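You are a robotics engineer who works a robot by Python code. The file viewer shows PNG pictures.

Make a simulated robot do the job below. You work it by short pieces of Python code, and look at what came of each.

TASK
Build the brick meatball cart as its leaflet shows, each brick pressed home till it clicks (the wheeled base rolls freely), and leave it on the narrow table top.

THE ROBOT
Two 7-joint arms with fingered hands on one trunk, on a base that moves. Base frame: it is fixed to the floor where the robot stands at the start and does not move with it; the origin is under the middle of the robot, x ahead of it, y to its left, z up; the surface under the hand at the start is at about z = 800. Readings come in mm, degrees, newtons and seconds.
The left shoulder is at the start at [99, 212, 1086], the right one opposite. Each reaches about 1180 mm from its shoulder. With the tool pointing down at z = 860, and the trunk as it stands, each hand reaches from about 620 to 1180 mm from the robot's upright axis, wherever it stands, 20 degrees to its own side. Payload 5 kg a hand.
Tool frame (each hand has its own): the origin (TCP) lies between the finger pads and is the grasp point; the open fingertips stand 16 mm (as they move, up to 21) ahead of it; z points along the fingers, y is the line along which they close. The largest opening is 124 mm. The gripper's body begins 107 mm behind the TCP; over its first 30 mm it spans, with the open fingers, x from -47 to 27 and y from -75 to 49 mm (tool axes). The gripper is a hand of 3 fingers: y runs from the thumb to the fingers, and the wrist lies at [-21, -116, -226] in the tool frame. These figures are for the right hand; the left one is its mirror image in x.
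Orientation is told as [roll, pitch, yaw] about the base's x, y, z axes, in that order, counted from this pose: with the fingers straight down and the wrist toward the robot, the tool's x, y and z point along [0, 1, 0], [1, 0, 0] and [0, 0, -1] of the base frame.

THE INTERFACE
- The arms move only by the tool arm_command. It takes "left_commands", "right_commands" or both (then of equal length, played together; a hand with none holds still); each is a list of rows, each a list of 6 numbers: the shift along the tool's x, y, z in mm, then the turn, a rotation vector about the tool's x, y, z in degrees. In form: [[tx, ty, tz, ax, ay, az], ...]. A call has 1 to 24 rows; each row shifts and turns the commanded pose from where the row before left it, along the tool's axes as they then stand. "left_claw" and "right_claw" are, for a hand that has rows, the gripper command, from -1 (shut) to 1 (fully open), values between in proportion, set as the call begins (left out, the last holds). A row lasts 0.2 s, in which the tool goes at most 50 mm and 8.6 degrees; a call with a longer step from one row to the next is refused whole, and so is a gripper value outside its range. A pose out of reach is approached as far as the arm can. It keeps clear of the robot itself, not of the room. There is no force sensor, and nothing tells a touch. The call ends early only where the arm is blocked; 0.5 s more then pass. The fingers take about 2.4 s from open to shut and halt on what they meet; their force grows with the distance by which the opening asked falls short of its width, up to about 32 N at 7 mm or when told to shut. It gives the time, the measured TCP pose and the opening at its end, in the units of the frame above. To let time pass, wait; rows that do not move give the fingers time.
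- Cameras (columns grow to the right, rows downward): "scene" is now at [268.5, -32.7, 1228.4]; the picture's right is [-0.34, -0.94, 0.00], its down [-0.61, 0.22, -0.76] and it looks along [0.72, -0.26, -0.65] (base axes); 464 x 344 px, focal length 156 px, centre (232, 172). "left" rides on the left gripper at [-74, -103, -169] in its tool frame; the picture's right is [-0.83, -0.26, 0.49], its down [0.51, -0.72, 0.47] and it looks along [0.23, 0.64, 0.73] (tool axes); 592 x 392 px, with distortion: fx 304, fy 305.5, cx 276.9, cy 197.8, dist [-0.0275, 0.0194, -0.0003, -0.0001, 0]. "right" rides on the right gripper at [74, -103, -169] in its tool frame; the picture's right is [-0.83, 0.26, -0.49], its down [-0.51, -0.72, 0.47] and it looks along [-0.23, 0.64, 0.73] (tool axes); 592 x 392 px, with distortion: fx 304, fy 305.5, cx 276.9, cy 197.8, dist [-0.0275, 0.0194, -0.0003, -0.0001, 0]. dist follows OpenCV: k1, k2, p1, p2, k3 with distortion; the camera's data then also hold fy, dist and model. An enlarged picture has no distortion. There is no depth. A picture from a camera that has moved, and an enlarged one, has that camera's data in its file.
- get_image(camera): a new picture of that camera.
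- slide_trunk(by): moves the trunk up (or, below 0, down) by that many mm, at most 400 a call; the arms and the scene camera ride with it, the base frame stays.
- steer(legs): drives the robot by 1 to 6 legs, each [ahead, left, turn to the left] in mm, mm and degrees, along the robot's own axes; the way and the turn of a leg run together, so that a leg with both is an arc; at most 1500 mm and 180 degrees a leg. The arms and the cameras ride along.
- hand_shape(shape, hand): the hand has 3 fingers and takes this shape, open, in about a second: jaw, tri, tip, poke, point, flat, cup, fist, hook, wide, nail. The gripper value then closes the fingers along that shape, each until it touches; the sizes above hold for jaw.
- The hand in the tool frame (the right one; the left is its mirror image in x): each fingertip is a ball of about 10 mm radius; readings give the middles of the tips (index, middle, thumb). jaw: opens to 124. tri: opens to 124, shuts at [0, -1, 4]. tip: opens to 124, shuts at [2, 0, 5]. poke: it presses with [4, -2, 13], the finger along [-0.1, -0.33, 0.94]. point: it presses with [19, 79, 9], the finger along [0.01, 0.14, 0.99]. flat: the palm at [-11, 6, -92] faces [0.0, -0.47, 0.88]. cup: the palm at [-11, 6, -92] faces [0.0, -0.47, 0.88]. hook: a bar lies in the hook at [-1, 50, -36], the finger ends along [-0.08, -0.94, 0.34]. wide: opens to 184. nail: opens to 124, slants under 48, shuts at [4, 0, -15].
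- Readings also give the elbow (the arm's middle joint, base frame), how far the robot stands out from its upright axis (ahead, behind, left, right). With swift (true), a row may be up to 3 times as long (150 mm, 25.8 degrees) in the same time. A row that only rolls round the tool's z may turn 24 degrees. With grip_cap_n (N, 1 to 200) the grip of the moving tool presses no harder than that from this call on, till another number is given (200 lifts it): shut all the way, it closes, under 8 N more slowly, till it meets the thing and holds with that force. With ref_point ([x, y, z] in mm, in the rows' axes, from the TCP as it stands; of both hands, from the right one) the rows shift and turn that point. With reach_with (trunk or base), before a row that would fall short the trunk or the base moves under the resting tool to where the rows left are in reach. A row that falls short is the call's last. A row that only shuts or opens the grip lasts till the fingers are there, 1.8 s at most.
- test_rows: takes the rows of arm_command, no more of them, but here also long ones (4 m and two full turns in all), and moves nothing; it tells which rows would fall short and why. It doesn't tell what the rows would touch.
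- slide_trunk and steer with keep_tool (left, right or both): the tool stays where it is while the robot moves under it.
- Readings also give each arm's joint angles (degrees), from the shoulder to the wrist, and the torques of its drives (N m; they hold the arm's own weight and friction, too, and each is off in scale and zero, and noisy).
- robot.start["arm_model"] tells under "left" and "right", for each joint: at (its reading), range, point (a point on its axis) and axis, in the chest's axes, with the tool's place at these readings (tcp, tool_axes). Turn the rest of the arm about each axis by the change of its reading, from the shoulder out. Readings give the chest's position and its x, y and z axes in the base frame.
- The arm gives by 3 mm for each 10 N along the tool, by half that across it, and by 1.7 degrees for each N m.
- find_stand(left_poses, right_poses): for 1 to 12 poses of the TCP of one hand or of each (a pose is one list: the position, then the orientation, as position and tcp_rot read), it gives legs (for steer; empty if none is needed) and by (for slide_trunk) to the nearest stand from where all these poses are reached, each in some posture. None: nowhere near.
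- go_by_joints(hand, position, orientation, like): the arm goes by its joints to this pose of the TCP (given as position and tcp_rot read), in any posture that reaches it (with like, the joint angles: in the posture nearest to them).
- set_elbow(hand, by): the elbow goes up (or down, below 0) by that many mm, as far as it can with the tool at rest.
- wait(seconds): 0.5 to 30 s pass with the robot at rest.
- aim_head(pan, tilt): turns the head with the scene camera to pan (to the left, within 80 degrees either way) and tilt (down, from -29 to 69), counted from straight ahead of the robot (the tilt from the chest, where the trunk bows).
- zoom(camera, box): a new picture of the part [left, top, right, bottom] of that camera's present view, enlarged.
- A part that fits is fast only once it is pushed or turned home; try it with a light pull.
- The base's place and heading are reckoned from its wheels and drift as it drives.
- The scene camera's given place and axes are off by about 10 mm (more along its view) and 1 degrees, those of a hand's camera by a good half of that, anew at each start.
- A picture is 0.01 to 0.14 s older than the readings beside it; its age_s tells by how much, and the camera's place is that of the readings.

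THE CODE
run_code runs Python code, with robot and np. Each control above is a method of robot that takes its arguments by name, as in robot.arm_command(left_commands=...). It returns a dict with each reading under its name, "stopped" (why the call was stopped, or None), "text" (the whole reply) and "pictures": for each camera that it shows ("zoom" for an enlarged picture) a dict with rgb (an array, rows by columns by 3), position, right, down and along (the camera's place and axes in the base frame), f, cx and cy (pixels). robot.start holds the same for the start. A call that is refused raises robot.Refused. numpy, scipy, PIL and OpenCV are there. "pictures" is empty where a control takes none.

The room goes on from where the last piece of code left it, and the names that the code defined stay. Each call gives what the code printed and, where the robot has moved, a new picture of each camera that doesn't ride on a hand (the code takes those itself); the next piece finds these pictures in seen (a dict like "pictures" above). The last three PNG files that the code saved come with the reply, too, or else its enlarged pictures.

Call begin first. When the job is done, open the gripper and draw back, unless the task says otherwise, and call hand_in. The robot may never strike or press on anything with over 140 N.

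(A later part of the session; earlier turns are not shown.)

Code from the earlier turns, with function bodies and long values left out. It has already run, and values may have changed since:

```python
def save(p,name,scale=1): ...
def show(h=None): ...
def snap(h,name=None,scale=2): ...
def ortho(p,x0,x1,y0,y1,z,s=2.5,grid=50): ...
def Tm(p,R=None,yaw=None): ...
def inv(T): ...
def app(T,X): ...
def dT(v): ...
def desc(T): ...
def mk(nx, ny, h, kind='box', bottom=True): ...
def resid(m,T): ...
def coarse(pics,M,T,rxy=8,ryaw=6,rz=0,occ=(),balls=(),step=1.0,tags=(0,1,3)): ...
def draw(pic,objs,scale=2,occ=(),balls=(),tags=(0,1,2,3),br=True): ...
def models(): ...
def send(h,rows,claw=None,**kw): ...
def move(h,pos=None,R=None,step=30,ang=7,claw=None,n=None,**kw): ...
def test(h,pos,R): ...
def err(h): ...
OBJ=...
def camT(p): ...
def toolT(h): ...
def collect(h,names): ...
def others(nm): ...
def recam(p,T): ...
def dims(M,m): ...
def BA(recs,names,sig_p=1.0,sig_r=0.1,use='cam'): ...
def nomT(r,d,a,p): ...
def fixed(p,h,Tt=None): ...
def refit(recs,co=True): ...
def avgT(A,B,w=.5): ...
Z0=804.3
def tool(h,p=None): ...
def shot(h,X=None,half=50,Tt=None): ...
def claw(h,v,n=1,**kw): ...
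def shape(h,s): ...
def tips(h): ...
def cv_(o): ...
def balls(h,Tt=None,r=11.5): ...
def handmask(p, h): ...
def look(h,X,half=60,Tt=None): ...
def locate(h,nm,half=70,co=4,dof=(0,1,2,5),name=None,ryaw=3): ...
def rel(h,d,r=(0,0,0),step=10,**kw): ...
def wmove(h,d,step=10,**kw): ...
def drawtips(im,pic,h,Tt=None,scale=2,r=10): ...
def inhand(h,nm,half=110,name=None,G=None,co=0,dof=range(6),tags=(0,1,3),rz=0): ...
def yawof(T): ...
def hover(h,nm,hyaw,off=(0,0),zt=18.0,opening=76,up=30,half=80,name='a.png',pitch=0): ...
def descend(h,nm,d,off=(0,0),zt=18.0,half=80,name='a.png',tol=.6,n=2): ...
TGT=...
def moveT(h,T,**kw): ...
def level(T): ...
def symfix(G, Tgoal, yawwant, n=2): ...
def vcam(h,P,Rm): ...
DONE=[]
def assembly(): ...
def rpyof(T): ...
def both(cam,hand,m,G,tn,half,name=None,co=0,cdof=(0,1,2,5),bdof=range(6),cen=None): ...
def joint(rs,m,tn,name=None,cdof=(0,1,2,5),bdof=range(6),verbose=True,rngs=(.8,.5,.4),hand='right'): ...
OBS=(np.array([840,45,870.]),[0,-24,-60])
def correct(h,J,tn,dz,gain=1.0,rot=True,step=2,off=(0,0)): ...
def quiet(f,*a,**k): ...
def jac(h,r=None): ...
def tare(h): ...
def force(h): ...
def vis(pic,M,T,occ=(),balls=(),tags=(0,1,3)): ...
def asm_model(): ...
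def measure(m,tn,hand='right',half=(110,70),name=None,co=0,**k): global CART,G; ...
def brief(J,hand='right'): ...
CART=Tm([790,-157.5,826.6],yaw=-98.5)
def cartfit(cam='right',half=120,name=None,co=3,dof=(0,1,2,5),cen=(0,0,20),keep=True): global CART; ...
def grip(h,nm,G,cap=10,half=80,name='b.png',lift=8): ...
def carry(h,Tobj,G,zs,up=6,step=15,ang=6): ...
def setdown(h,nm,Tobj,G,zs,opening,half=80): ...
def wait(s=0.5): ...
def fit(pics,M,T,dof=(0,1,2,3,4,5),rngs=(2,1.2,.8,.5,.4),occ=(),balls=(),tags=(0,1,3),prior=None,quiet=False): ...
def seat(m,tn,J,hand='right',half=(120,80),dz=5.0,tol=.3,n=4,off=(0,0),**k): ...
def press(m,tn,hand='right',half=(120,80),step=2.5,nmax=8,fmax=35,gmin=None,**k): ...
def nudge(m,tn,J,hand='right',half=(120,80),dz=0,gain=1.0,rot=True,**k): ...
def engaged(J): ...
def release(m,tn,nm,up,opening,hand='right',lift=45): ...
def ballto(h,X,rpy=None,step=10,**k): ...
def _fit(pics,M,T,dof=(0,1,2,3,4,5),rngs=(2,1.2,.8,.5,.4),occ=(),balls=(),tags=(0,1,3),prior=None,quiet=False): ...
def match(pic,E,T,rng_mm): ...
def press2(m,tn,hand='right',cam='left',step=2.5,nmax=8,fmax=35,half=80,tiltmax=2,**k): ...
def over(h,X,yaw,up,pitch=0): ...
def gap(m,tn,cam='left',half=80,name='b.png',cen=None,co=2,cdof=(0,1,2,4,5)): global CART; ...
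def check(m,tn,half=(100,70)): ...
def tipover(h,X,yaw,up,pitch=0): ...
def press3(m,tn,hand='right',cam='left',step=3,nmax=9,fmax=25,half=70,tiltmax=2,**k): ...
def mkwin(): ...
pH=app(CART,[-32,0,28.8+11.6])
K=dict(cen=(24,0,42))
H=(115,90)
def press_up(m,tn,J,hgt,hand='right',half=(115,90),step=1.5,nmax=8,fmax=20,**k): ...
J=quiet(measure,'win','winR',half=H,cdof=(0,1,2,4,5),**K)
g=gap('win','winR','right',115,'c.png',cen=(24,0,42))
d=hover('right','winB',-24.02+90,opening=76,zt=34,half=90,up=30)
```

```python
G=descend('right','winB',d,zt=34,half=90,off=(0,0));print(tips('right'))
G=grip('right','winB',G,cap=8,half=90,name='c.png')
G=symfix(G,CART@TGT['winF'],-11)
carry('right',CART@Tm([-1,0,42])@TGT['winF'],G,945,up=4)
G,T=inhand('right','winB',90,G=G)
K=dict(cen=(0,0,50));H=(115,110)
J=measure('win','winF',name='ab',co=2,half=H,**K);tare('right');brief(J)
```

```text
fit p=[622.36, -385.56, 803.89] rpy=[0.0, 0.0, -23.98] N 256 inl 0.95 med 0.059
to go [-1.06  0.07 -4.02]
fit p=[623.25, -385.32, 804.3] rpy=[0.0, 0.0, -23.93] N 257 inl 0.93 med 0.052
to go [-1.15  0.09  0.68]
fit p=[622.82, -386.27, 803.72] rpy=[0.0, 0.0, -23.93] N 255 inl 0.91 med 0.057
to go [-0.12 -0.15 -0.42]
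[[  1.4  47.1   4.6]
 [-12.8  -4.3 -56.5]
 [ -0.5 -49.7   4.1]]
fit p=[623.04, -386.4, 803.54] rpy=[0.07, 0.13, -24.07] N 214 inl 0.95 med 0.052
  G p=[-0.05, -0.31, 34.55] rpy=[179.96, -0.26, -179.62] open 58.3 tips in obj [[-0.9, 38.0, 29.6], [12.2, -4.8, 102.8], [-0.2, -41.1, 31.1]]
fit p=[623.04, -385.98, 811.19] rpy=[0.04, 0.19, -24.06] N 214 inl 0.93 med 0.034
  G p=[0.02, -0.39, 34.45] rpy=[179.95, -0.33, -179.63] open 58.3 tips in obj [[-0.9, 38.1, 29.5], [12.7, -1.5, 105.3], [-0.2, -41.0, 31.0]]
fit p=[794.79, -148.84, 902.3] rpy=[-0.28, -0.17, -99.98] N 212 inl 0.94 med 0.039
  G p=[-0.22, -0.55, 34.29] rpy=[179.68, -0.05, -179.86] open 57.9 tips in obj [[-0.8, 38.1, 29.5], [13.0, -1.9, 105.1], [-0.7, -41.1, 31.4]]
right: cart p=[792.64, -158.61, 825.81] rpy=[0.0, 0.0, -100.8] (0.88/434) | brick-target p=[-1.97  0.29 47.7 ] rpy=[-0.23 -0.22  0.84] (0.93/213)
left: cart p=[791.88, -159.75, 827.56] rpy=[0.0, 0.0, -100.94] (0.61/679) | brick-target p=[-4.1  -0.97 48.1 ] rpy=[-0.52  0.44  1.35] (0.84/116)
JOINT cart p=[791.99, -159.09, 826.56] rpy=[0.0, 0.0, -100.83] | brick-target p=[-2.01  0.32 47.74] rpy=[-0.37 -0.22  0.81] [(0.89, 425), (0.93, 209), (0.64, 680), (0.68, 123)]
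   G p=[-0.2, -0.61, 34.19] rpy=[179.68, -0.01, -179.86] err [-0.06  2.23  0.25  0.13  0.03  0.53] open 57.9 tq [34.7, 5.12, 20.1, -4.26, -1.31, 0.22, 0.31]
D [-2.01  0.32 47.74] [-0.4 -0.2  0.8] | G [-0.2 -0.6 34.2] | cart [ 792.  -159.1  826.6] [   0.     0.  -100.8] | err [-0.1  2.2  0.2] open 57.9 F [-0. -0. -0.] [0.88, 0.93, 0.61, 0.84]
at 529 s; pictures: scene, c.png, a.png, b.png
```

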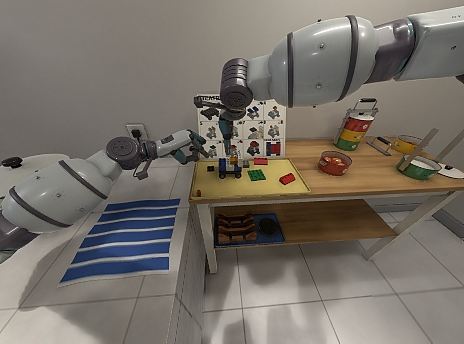

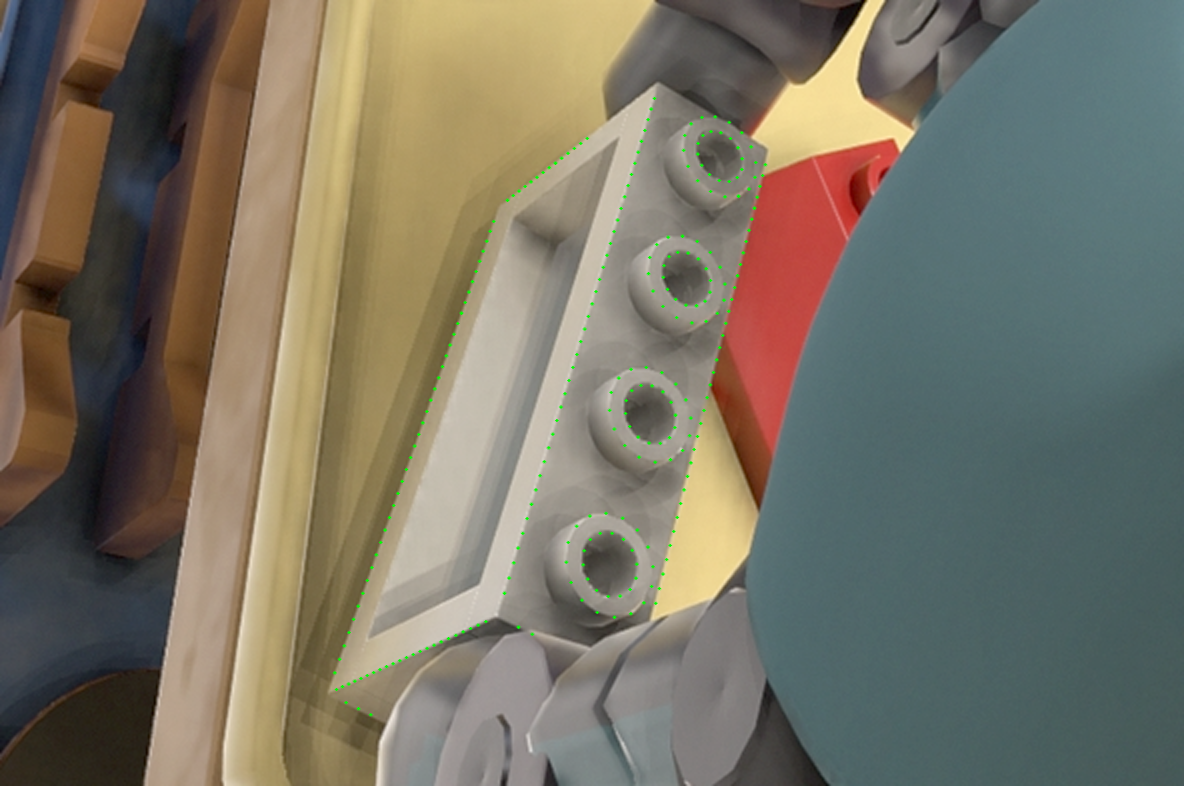

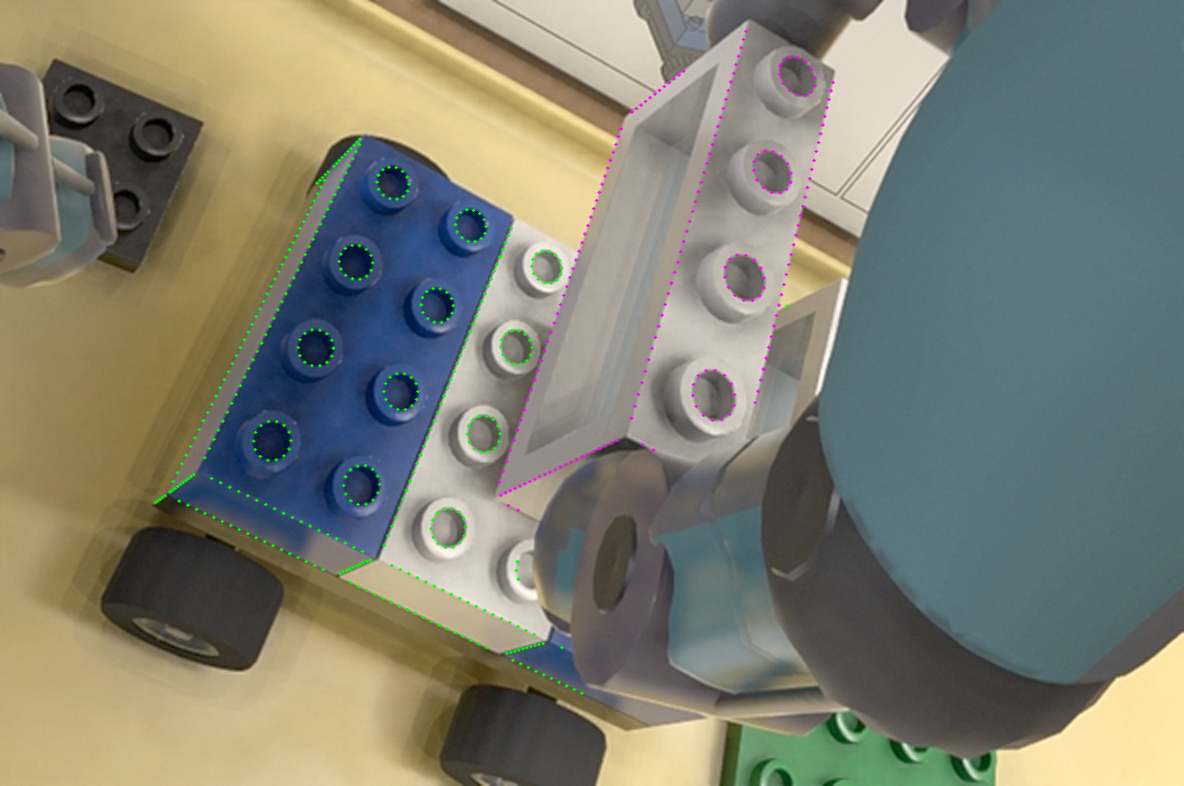

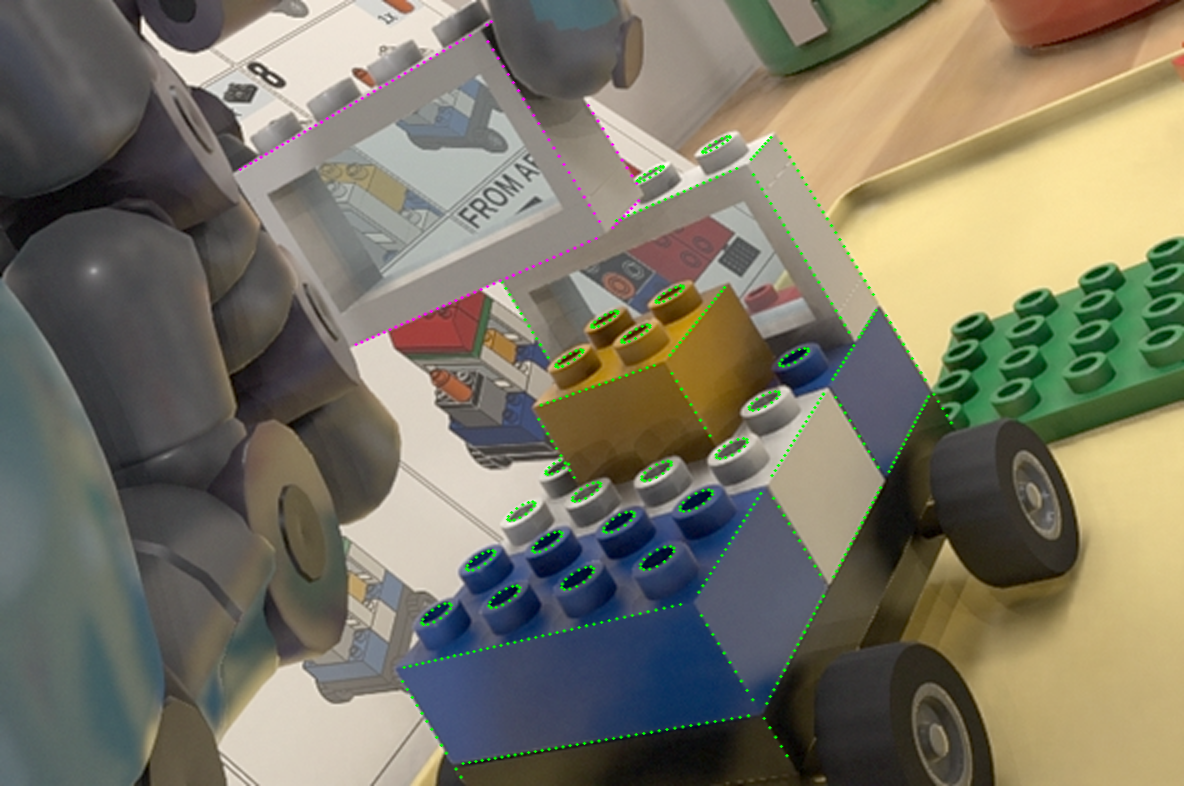

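```python
K=dict(cen=(-12,0,42));H=(110,100)
correct('right',J,'winF',22,off=(-2.5,0),step=4);J=quiet(measure,'win','winF',half=H,**K);brief(J)
correct('right',J,'winF',9,off=(-1.5,0),step=3);J=quiet(measure,'win','winF',half=H,**K);brief(J)
def holddown(pc,rpy,push=6,via=(0,25,15)):
    pH=app(CART,pc)
    ballto('left',pH+via,rpy,step=10);ballto('left',pH+[0,3,8],step=5);wait(.6)
    e=app(tool('left'),tips('left')[0])-(pH+[0,0,4]);wmove('left',-e,step=2);wait(.5);tare('left')
    e=app(tool('left'),tips('left')[0])-pH;print('ball err',e)
    wmove('left',[-e[0]*.7,-e[1]*.7,-e[2]-push],step=1.5);wait(.5);print(app(inv(CART)@tool('left'),tips('left')[0]),'F',force('left'))
holddown([-33,16,28.8+11.6],[0,-48,-75],push=6)
J=measure('win','winF',name='ab',co=2,half=H,**K);brief(J);show()
```

```text
D [-2.72 -0.51 21.53] [ 0.1 -0.2 -0.1] | G [-0.2 -0.7 34.1] | cart [ 791.9 -159.3  826.8] [   0.     0.  -100.9] | err [0.2 3.3 0.2] open 57.9 F [ 1.  1. -2.] [0.89, 0.91, 0.64, 0.35]
D [-1.26 -0.49  9.46] [ 0.1  0.2 -0.2] | G [-0.1 -0.7 34. ] | cart [ 791.8 -159.4  826.8] [   0.     0.  -100.8] | err [-0.7  1.9  1.3] open 57.9 F [ 0.  1. -0.] [0.89, 0.97, 0.61, 0.54]
ball err [-0.86  0.34  4.29]
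[-31.99  15.32  36.95] F [0.09 1.01 5.1 ]
right: cart p=[792.77, -159.44, 825.24] rpy=[0.0, 0.0, -100.84] (0.82/250) | brick-target p=[-1.79 -1.33 11.03] rpy=[ 0.24  0.06 -0.22] (0.95/213)
left: cart p=[791.89, -159.37, 827.17] rpy=[0.0, 0.0, -100.81] (0.67/398) | brick-target p=[-1.76 -1.22  9.7 ] rpy=[ 0.19  1.08 -0.89] (0.82/106)
JOINT cart p=[792.18, -159.2, 826.5] rpy=[0.0, 0.0, -100.77] | brick-target p=[-1.43 -0.85  9.76] rpy=[ 0.25  0.18 -0.28] [(0.76, 250), (0.92, 199), (0.7, 404), (0.78, 105)]
   G p=[-0.23, -0.63, 34.29] rpy=[179.66, 0.01, -179.8] err [-0.32  3.18  1.82 -0.04 -0.32  0.22] open 57.9 tq [36.13, 5.5, 18.79, -5.48, -1.33, -0.01, 0.21]
D [-1.43 -0.85  9.76] [ 0.2  0.2 -0.3] | G [-0.2 -0.6 34.3] | cart [ 792.2 -159.2  826.5] [   0.     0.  -100.8] | err [-0.3  3.2  1.8] open 57.9 F [-0.  1. -0.] [0.82, 0.95, 0.67, 0.82]
left [816.7, -125.6, 866.3] [0.1, -47.9, -74.9] open 0.0 J [93.0, 30.8, -60.0, 90.7, 120.9, -29.5, -58.0] T [39.15, 1.38, 17.17, 7.92, 0.26, 0.24, 0.31] elb [466.5, 433.1, 867.3]
right [793.9, -148.5, 899.5] [0.1, -0.6, -10.9] open 57.9 J [-26.8, 138.1, 60.3, 111.3, 65.7, -66.2, 87.1] T [36.13, 5.5, 18.79, -5.48, -1.33, -0.01, 0.21] elb [445.0, -506.1, 1240.6]
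at 540 s; pictures: scene, a.png, b.png
```

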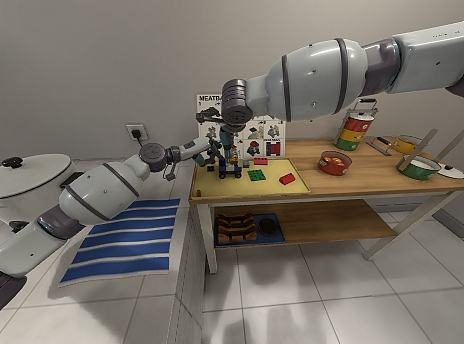

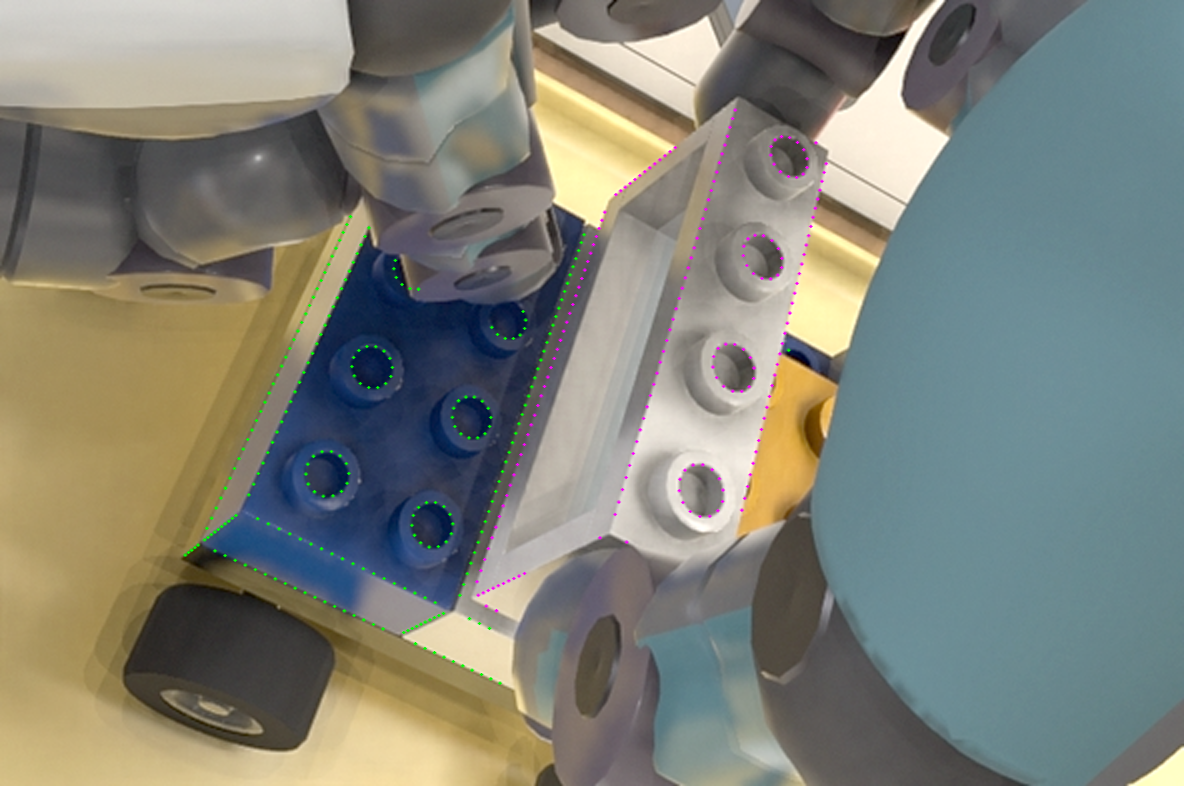

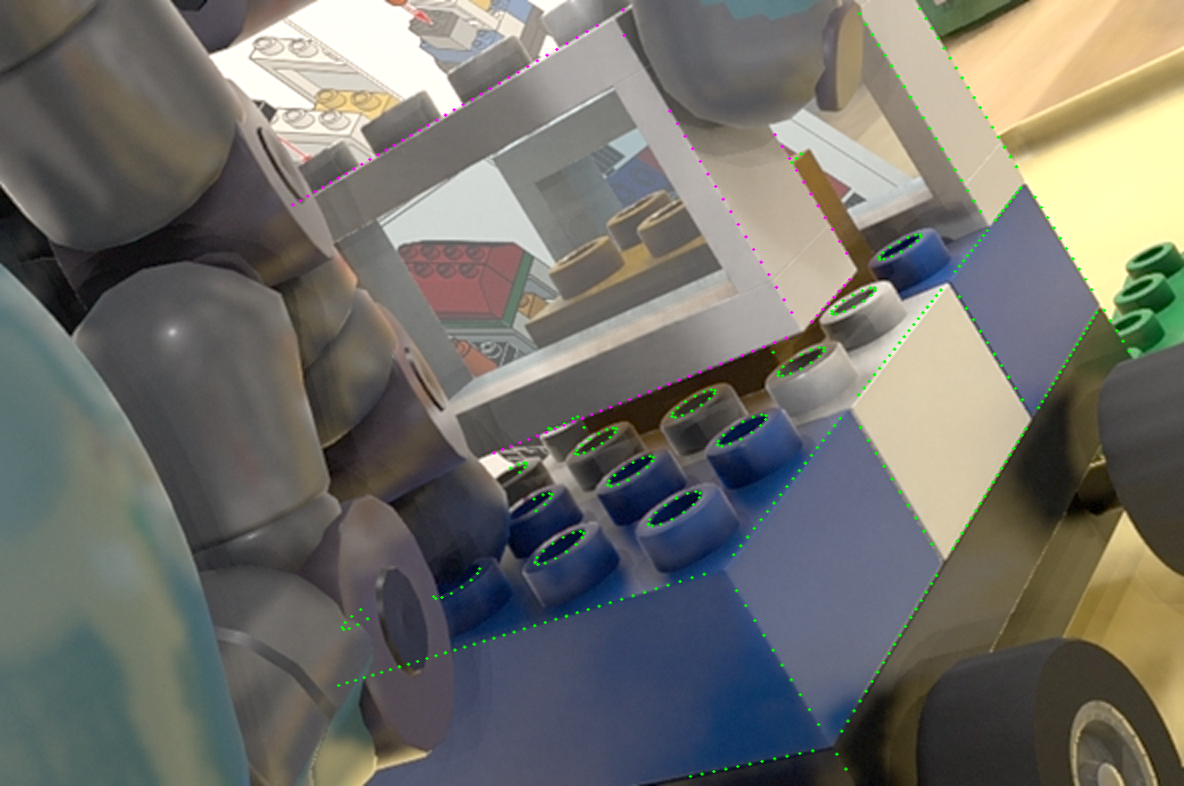

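```python
J=seat('win','winF',J,half=H,dz=5.5,**K);tare('right')
J=nudge('win','winF',J,half=H,dz=-3,**K)
for i in range(3):
    if engaged(J): break
    J=nudge('win','winF',J,half=H,dz=-.5,**K)
if engaged(J):
    claw('right',-1,grip_cap_n=14);wait(.5);J=quiet(measure,'win','winF',half=H,**K);brief(J)
    J=press_up('win','winF',J,30,half=H,nmax=10,**K);print(force('left'))
```

```text
D [0.08 0.65 4.8 ] [0.2 0.2 1.2] | G [-0.  -0.8 34.5] | cart [ 792.2 -159.1  826.5] [   0.     0.  -100.8] | err [0.5 2.2 0.5] open 58.0 F [ 1.  1. -1.] [0.83, 0.9, 0.36, 0.57]
D [-0.66 -1.    5.4 ] [ 0.3 -0.1 -1.5] | G [-0.2 -0.8 34.5] | cart [ 791.8 -159.7  826.8] [   0.     0.  -100.7] | err [-0.8  2.   1. ] open 57.2 F [ 1.  1. -2.] [0.79, 0.9, 0.72, 0.84]
D [-0.55 -0.12  6.19] [ 0.  -0.2 -0. ] | G [-0.2 -0.8 34.6] | cart [ 791.7 -160.2  826.7] [   0.     0.  -100.8] | err [-1.5  1.9  2.2] open 57.2 F [1. 1. 0.] [0.78, 0.94, 0.69, 0.83]
D [-0.51  0.5   5.42] [ 0.  -0.1 -0. ] | G [-0.2 -0.8 34.6] | cart [ 791.8 -160.   826.9] [   0.     0.  -100.8] | err [0.1 2.3 2.3] open 57.2 F [ 2.  1. -1.] [0.81, 0.94, 0.69, 0.81]
D [0.06 0.03 3.38] [ 0.1 -1.   0. ] | G [-0.9 -0.6 34.2] | cart [ 792.  -160.3  826.7] [   0.     0.  -100.9] | err [-0.8  2.2  2.8] open 57.7 F [1. 0. 1.] [0.79, 0.89, 0.71, 0.83]
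D [0.07 0.02 3.34] [ 0.1 -0.8  0.1] | G [-0.8 -0.5 33.9] | cart [ 792.1 -160.1  826.6] [   0.     0.  -100.9] | err [-0.9  2.3  2.4] open 56.7 F [2. 0. 0.] [0.81, 0.95, 0.75, 0.82]
D [0.05 0.03 3.22] [0.  0.4 0.1] | G [-0.2 -0.3 33.7] | cart [ 791.5 -160.4  826.8] [  -0.    -0.  -100.9] | err [-2.   2.3  3.4] open 56.8 F [1. 1. 3.] [0.79, 0.93, 0.76, 0.83]
D [0.05 0.07 3.1 ] [-0.   0.   0.2] | G [-0.5 -0.4 33.5] | cart [ 791.5 -160.3  826.8] [   0.    -0.  -100.9] | err [-1.7  2.4  4.5] open 57.1 F [ 2. -0.  5.] [0.8, 0.94, 0.74, 0.77]
D [0.04 0.06 3.06] [-0.  -0.2  0.2] | G [-0.6 -0.4 33.3] | cart [ 791.6 -160.3  826.5] [   0.    -0.  -100.9] | err [-0.8  2.6  4.9] open 57.1 F [ 1. -0.  7.] [0.74, 0.94, 0.73, 0.54]
D [0.02 0.07 2.83] [-0.  -1.2  0.3] | G [-1.1 -0.8 32.9] | cart [ 791.7 -160.6  826.7] [   0.    -0.1 -100.9] | err [-0.   2.1  6.6] open 57.1 F [-0.  0.  9.] [0.77, 0.91, 0.73, 0.66]
D [0.05 0.06 2.77] [ 0.  -1.8  0.3] | G [-1.4 -0.7 32.8] | cart [ 791.7 -160.4  826.7] [   0.    -0.  -100.8] | err [-0.   3.   7.9] open 57.6 F [-0.  0. 11.] [0.78, 0.84, 0.75, 0.77]
D [-0.19 -0.11  0.77] [0.6 0.  0.1] | G [-0.1 -0.6 33. ] | cart [ 791.7 -160.7  826.6] [   0.    -0.1 -100.9] | err [-1.8  3.3  7.6] open 56.9 F [-0.  0. 10.] [0.68, 0.76, 0.7, 0.75]
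D [-0.3  -0.18  0.53] [0.3 0.2 0.1] | G [ 0.  -0.8 32.7] | cart [ 791.8 -160.7  826.6] [  -0.    -0.1 -100.9] | err [-1.6  3.4  8.6] open 56.9 F [ 1.  0. 12.] [0.64, 0.95, 0.71, 0.81]
D [-0.2  -0.13  0.31] [-0.1  0.2  0.1] | G [-0.1 -1.  32.5] | cart [ 792.  -161.3  826.9] [  -0.    -0.1 -100.9] | err [ 0.4  3.  10.1] open 57.2 F [-0.  1. 12.] [0.65, 0.95, 0.73, 0.8]
HOME
[ 0.66 -0.19  1.99]
at 558 s; pictures: scene, a.png, b.png
```

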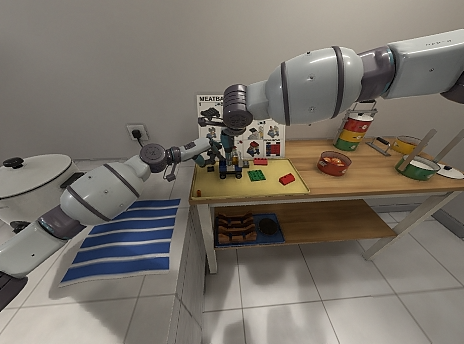

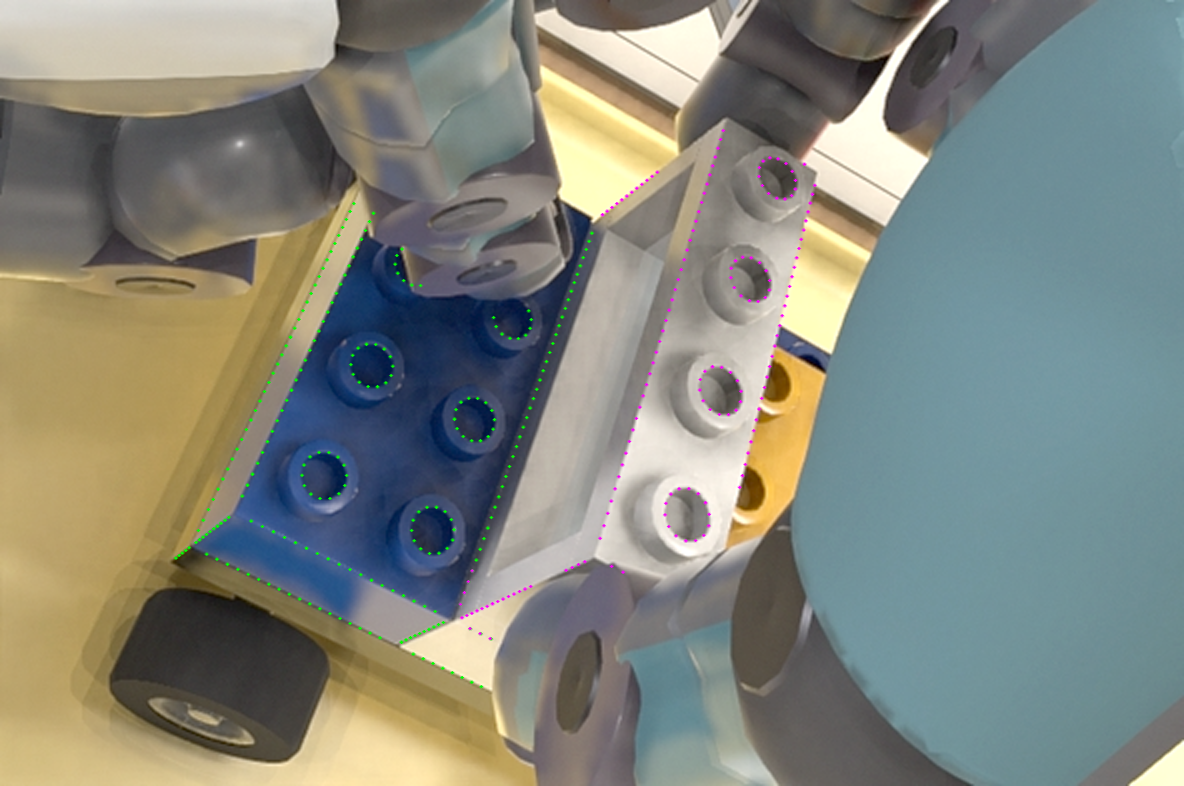

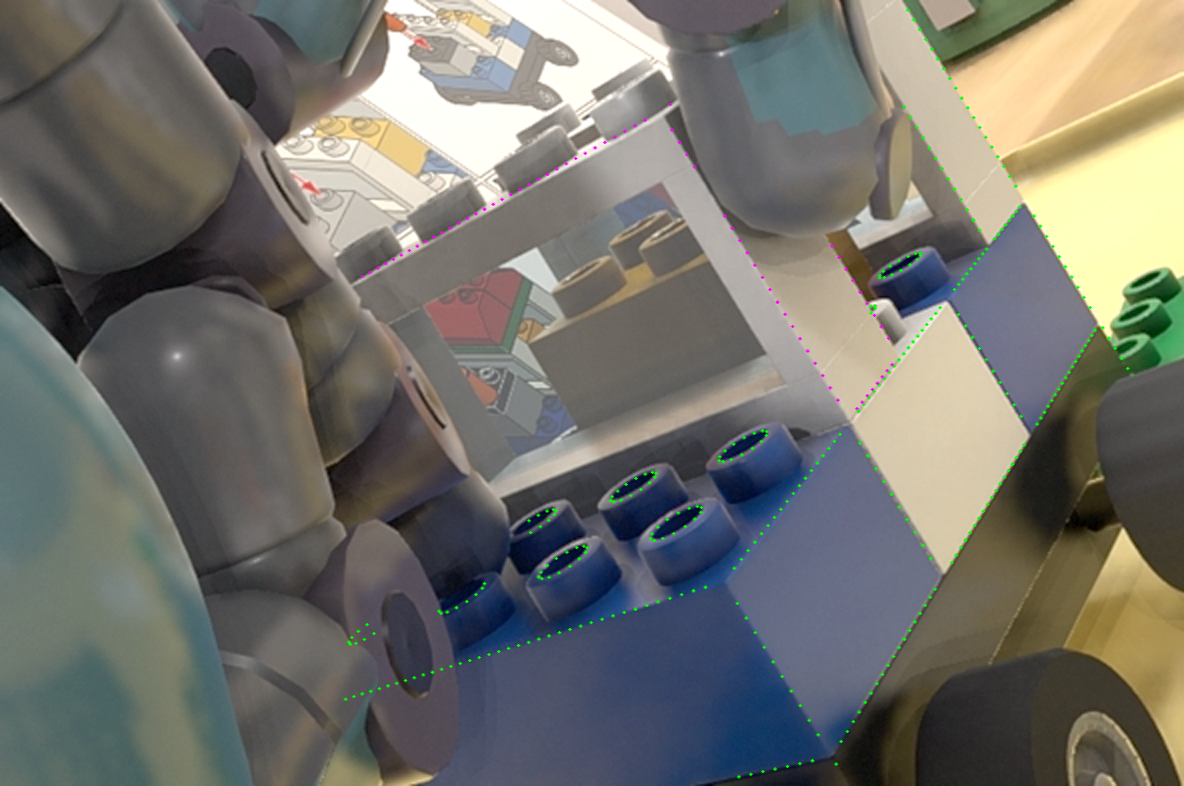

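```python
wmove('right',[0,0,-1.5],step=1);wait(.5);print(force('right'))
release('win','winF','winB',10,80,lift=40)
DONE.pop();g=gap('win','winF','right',115,'c.png',cen=(-5,0,42));print(g['dz'],g['D'],g['tilt'],g['inl']);DONE.append(('win','winF'))
wmove('right',[0,-30,20])
sh=CART[:3,:3]@np.array([-18,0,0.])
wmove('left',sh,step=2);wait(.5);wmove('left',[0,0,10],step=2);wait(.5);wmove('left',[0,25,25],step=8)
CART=Tm(sh)@CART;T,z=cartfit(name='a.png',half=130,co=5,cen=(0,0,40))
move('left',OBS[0]+[0,0,30],OBS[1],step=15);shape('left','jaw');wait(1.5);print(tips('left'))
```

```text
[ 1.54  1.07 14.3 ]
F [-0.26  0.05  0.38] [-0.72  3.39  1.39 -0.07  0.    0.01]
0.43351292933834884 [-0.13  0.07 -0.02] [-0.11  0.43] (0.69, 0.75, 0.78)
fit p=[796.09, -142.9, 827.52] rpy=[0.0, 0.0, -100.96] N 754 inl 0.81 med 0.072
[[ -9.3  70.6   4.2]
 [ 14.7  70.2   4.6]
 [ -0.9 -71.7   1.4]]
at 577 s; pictures: scene, c.png, a.png
```

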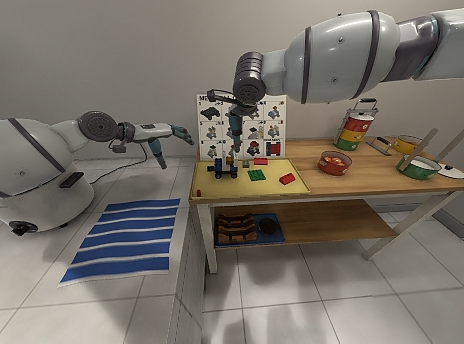

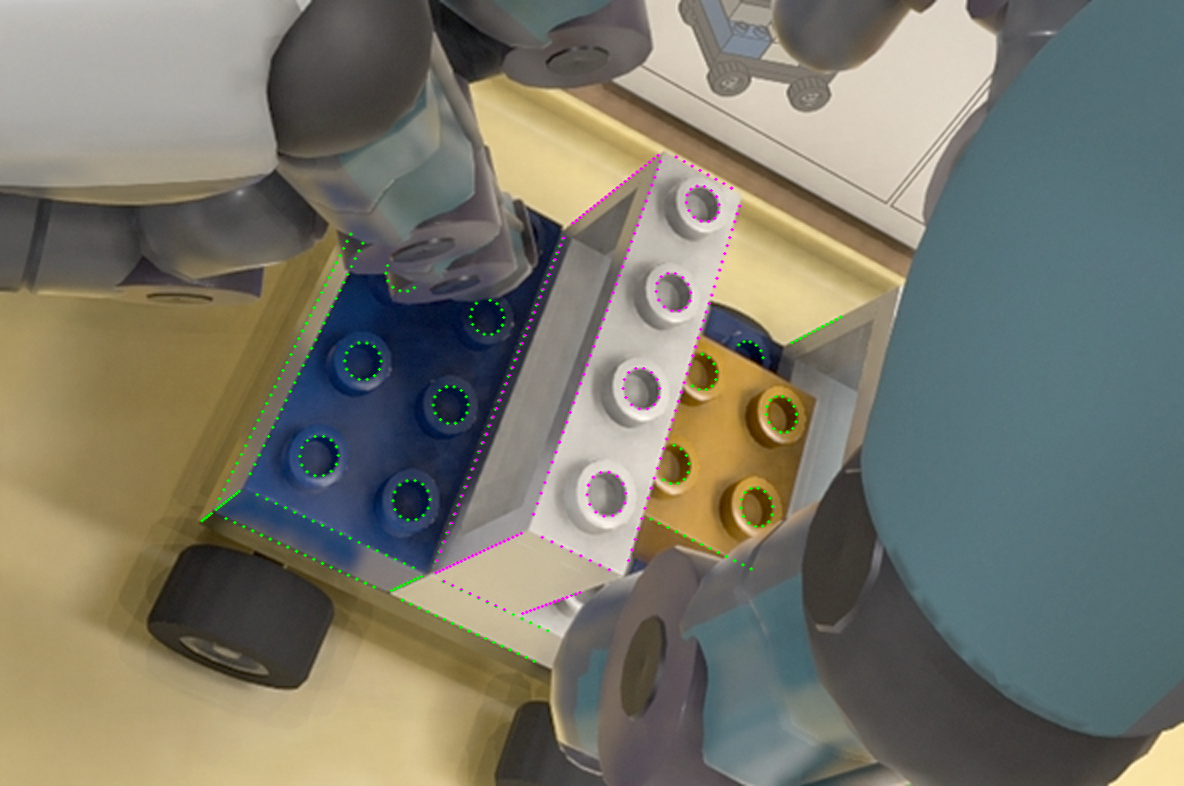

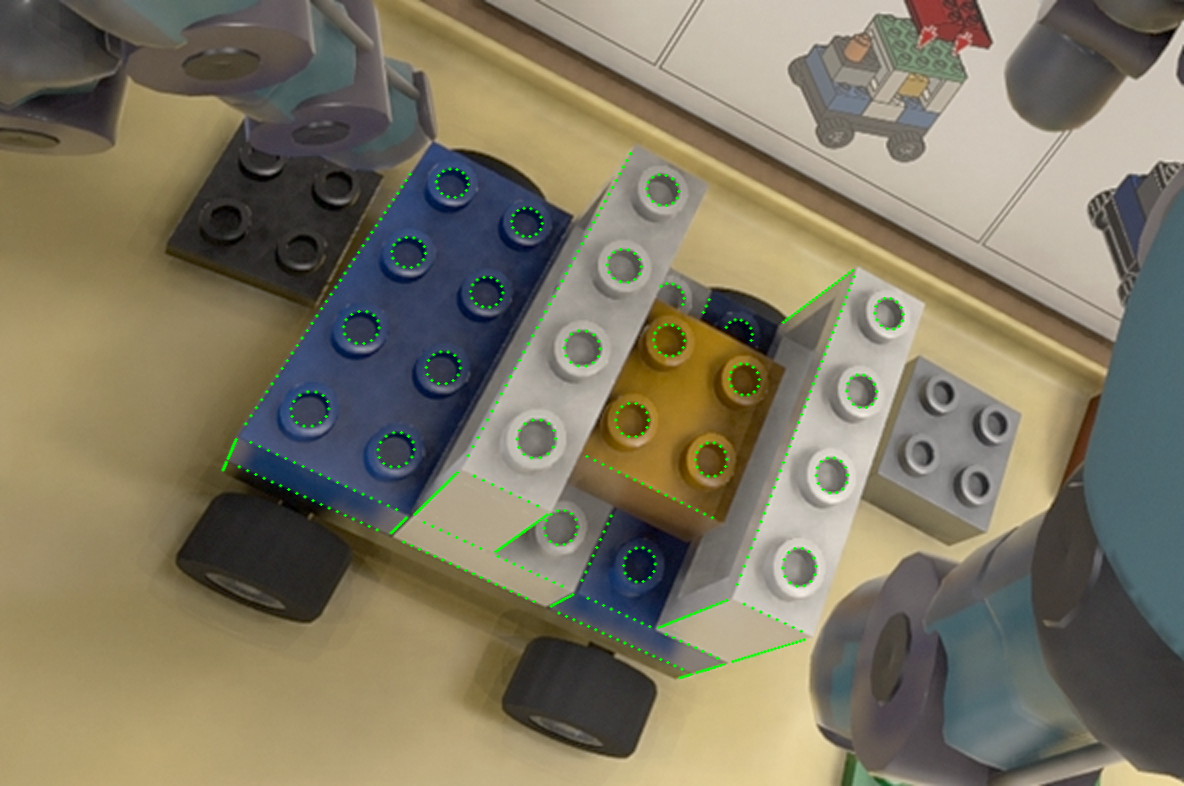

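```python
move('left',*OBS,step=15)
move('right',[800,-275,950],[0,0,-12],step=15);wait(.5)
f=shot('right');z=shot('right',[830,-250,810],90)
im1=ortho(z,780,890,-320,-200,816,5,10);im2=ortho(z,780,890,-320,-200,Z0,5,10);save(np.hstack([im1,im2]),'a.png')
T,z=locate('right','grey',60,name='b.png');OBJ['grey']=('b22',T)
```

```text
fit p=[818.97, -240.5, 803.89] rpy=[0.0, 0.0, -12.35] N 166 inl 0.95 med 0.020
at 584 s; pictures: scene, a.png, b.png
```

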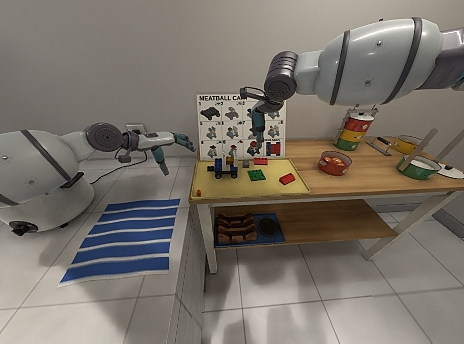

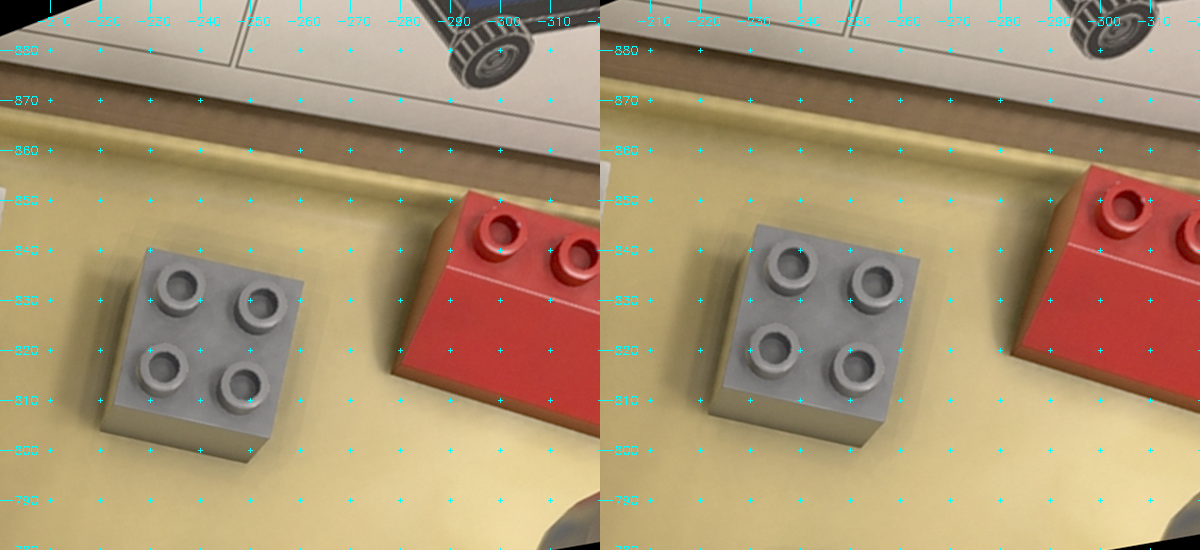

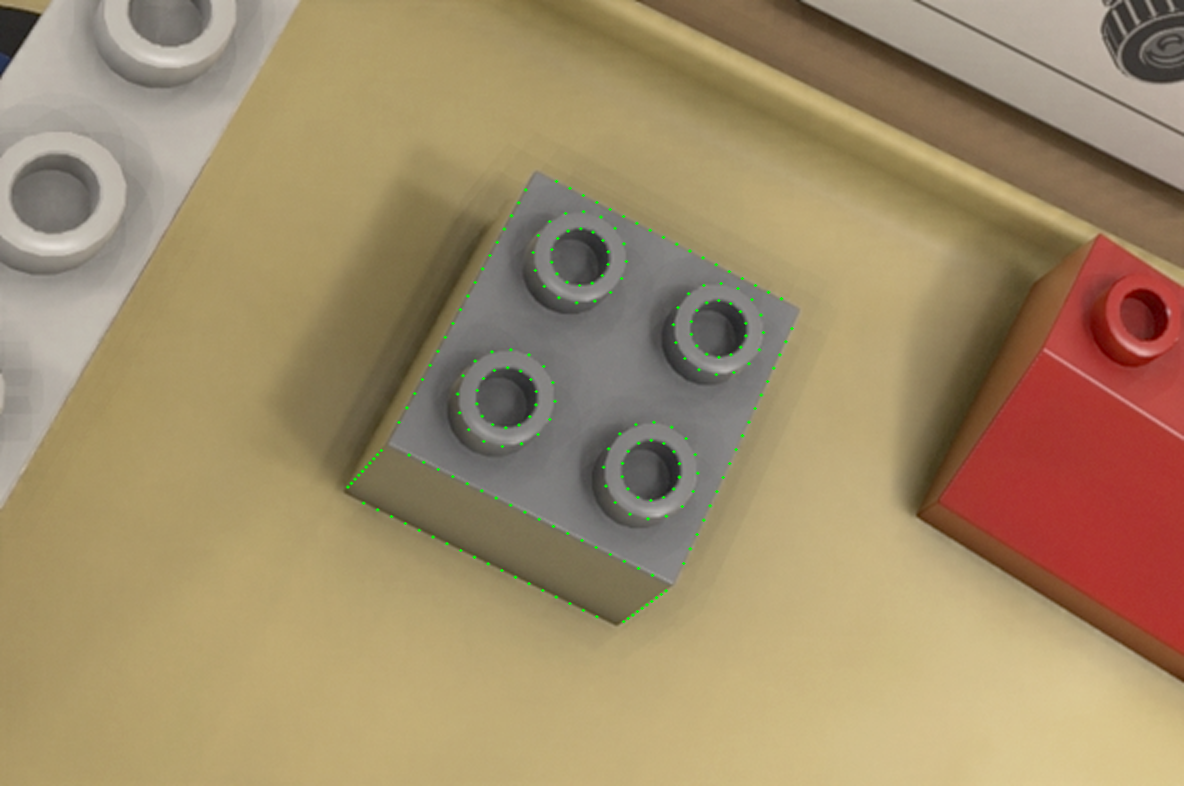

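```python
d=hover('right','grey',-12.35,opening=37,zt=19.5,half=60,up=35,off=(-1.0,0));tare('right');print(tips('right'))
wmove('right',d+[0,0,16],step=5);wait(.5);T,z=locate('right','grey',60);OBJ['grey']=('b22',T);d=app(T,[-1,0,19.5])-z['Tt'][:3,3];print(d,force('right'))
G=descend('right','grey',d,zt=19.5,half=60,off=(-1.0,0),n=1);print(force('right'),tips('right'))
G=grip('right','grey',G,cap=8,half=60)
save(draw(look('left',[810,-230,880],90),[]),'c.png')
```

```text
fit p=[820.01, -241.43, 803.7] rpy=[0.0, 0.0, -12.26] N 148 inl 0.90 med 0.031
to go [ -0.28  -2.99 -35.89] err [ 1.31  2.48  0.51 -0.09 -0.39  0.15]
[[  0.3  27.1   5.1]
 [-13.7  -4.3 -57.3]
 [ -0.3 -30.6   4.3]]
fit p=[819.52, -241.08, 804.58] rpy=[0.0, 0.0, -12.49] N 157 inl 0.99 med 0.041
[ -0.31   0.52 -15.95] [ 0.01 -0.04  0.62]
fit p=[819.42, -241.97, 804.06] rpy=[0.0, 0.0, -12.57] N 138 inl 0.85 med 0.035
to go [ 0.15 -0.59 -3.62]
fit p=[819.57, -240.01, 804.53] rpy=[0.0, 0.0, -12.47] N 138 inl 0.82 med 0.041
to go [ 0.59  0.55 -0.39]
[0.62 0.25 0.31] [[  0.3  27.1   5.1]
 [-13.7  -4.3 -57.3]
 [ -0.3 -30.6   4.3]]
fit p=[818.98, -239.55, 805.33] rpy=[0.15, 0.25, -11.92] N 115 inl 0.79 med 0.027
  G p=[1.03, 0.73, 19.05] rpy=[-179.86, -0.51, 89.73] open 25.1 tips in obj [[23.0, -0.1, 14.2], [-7.0, -14.1, 88.3], [-23.3, -0.7, 14.2]]
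fit p=[819.58, -240.1, 812.69] rpy=[-0.11, -0.07, -11.92] N 115 inl 0.99 med 0.031
  G p=[0.75, 1.17, 19.51] rpy=[179.88, -0.22, 89.69] open 25.1 tips in obj [[22.7, 0.1, 14.5], [-5.0, -14.0, 90.4], [-23.6, -0.5, 14.8]]
at 605 s; pictures: scene, a.png, b.png, c.png
```

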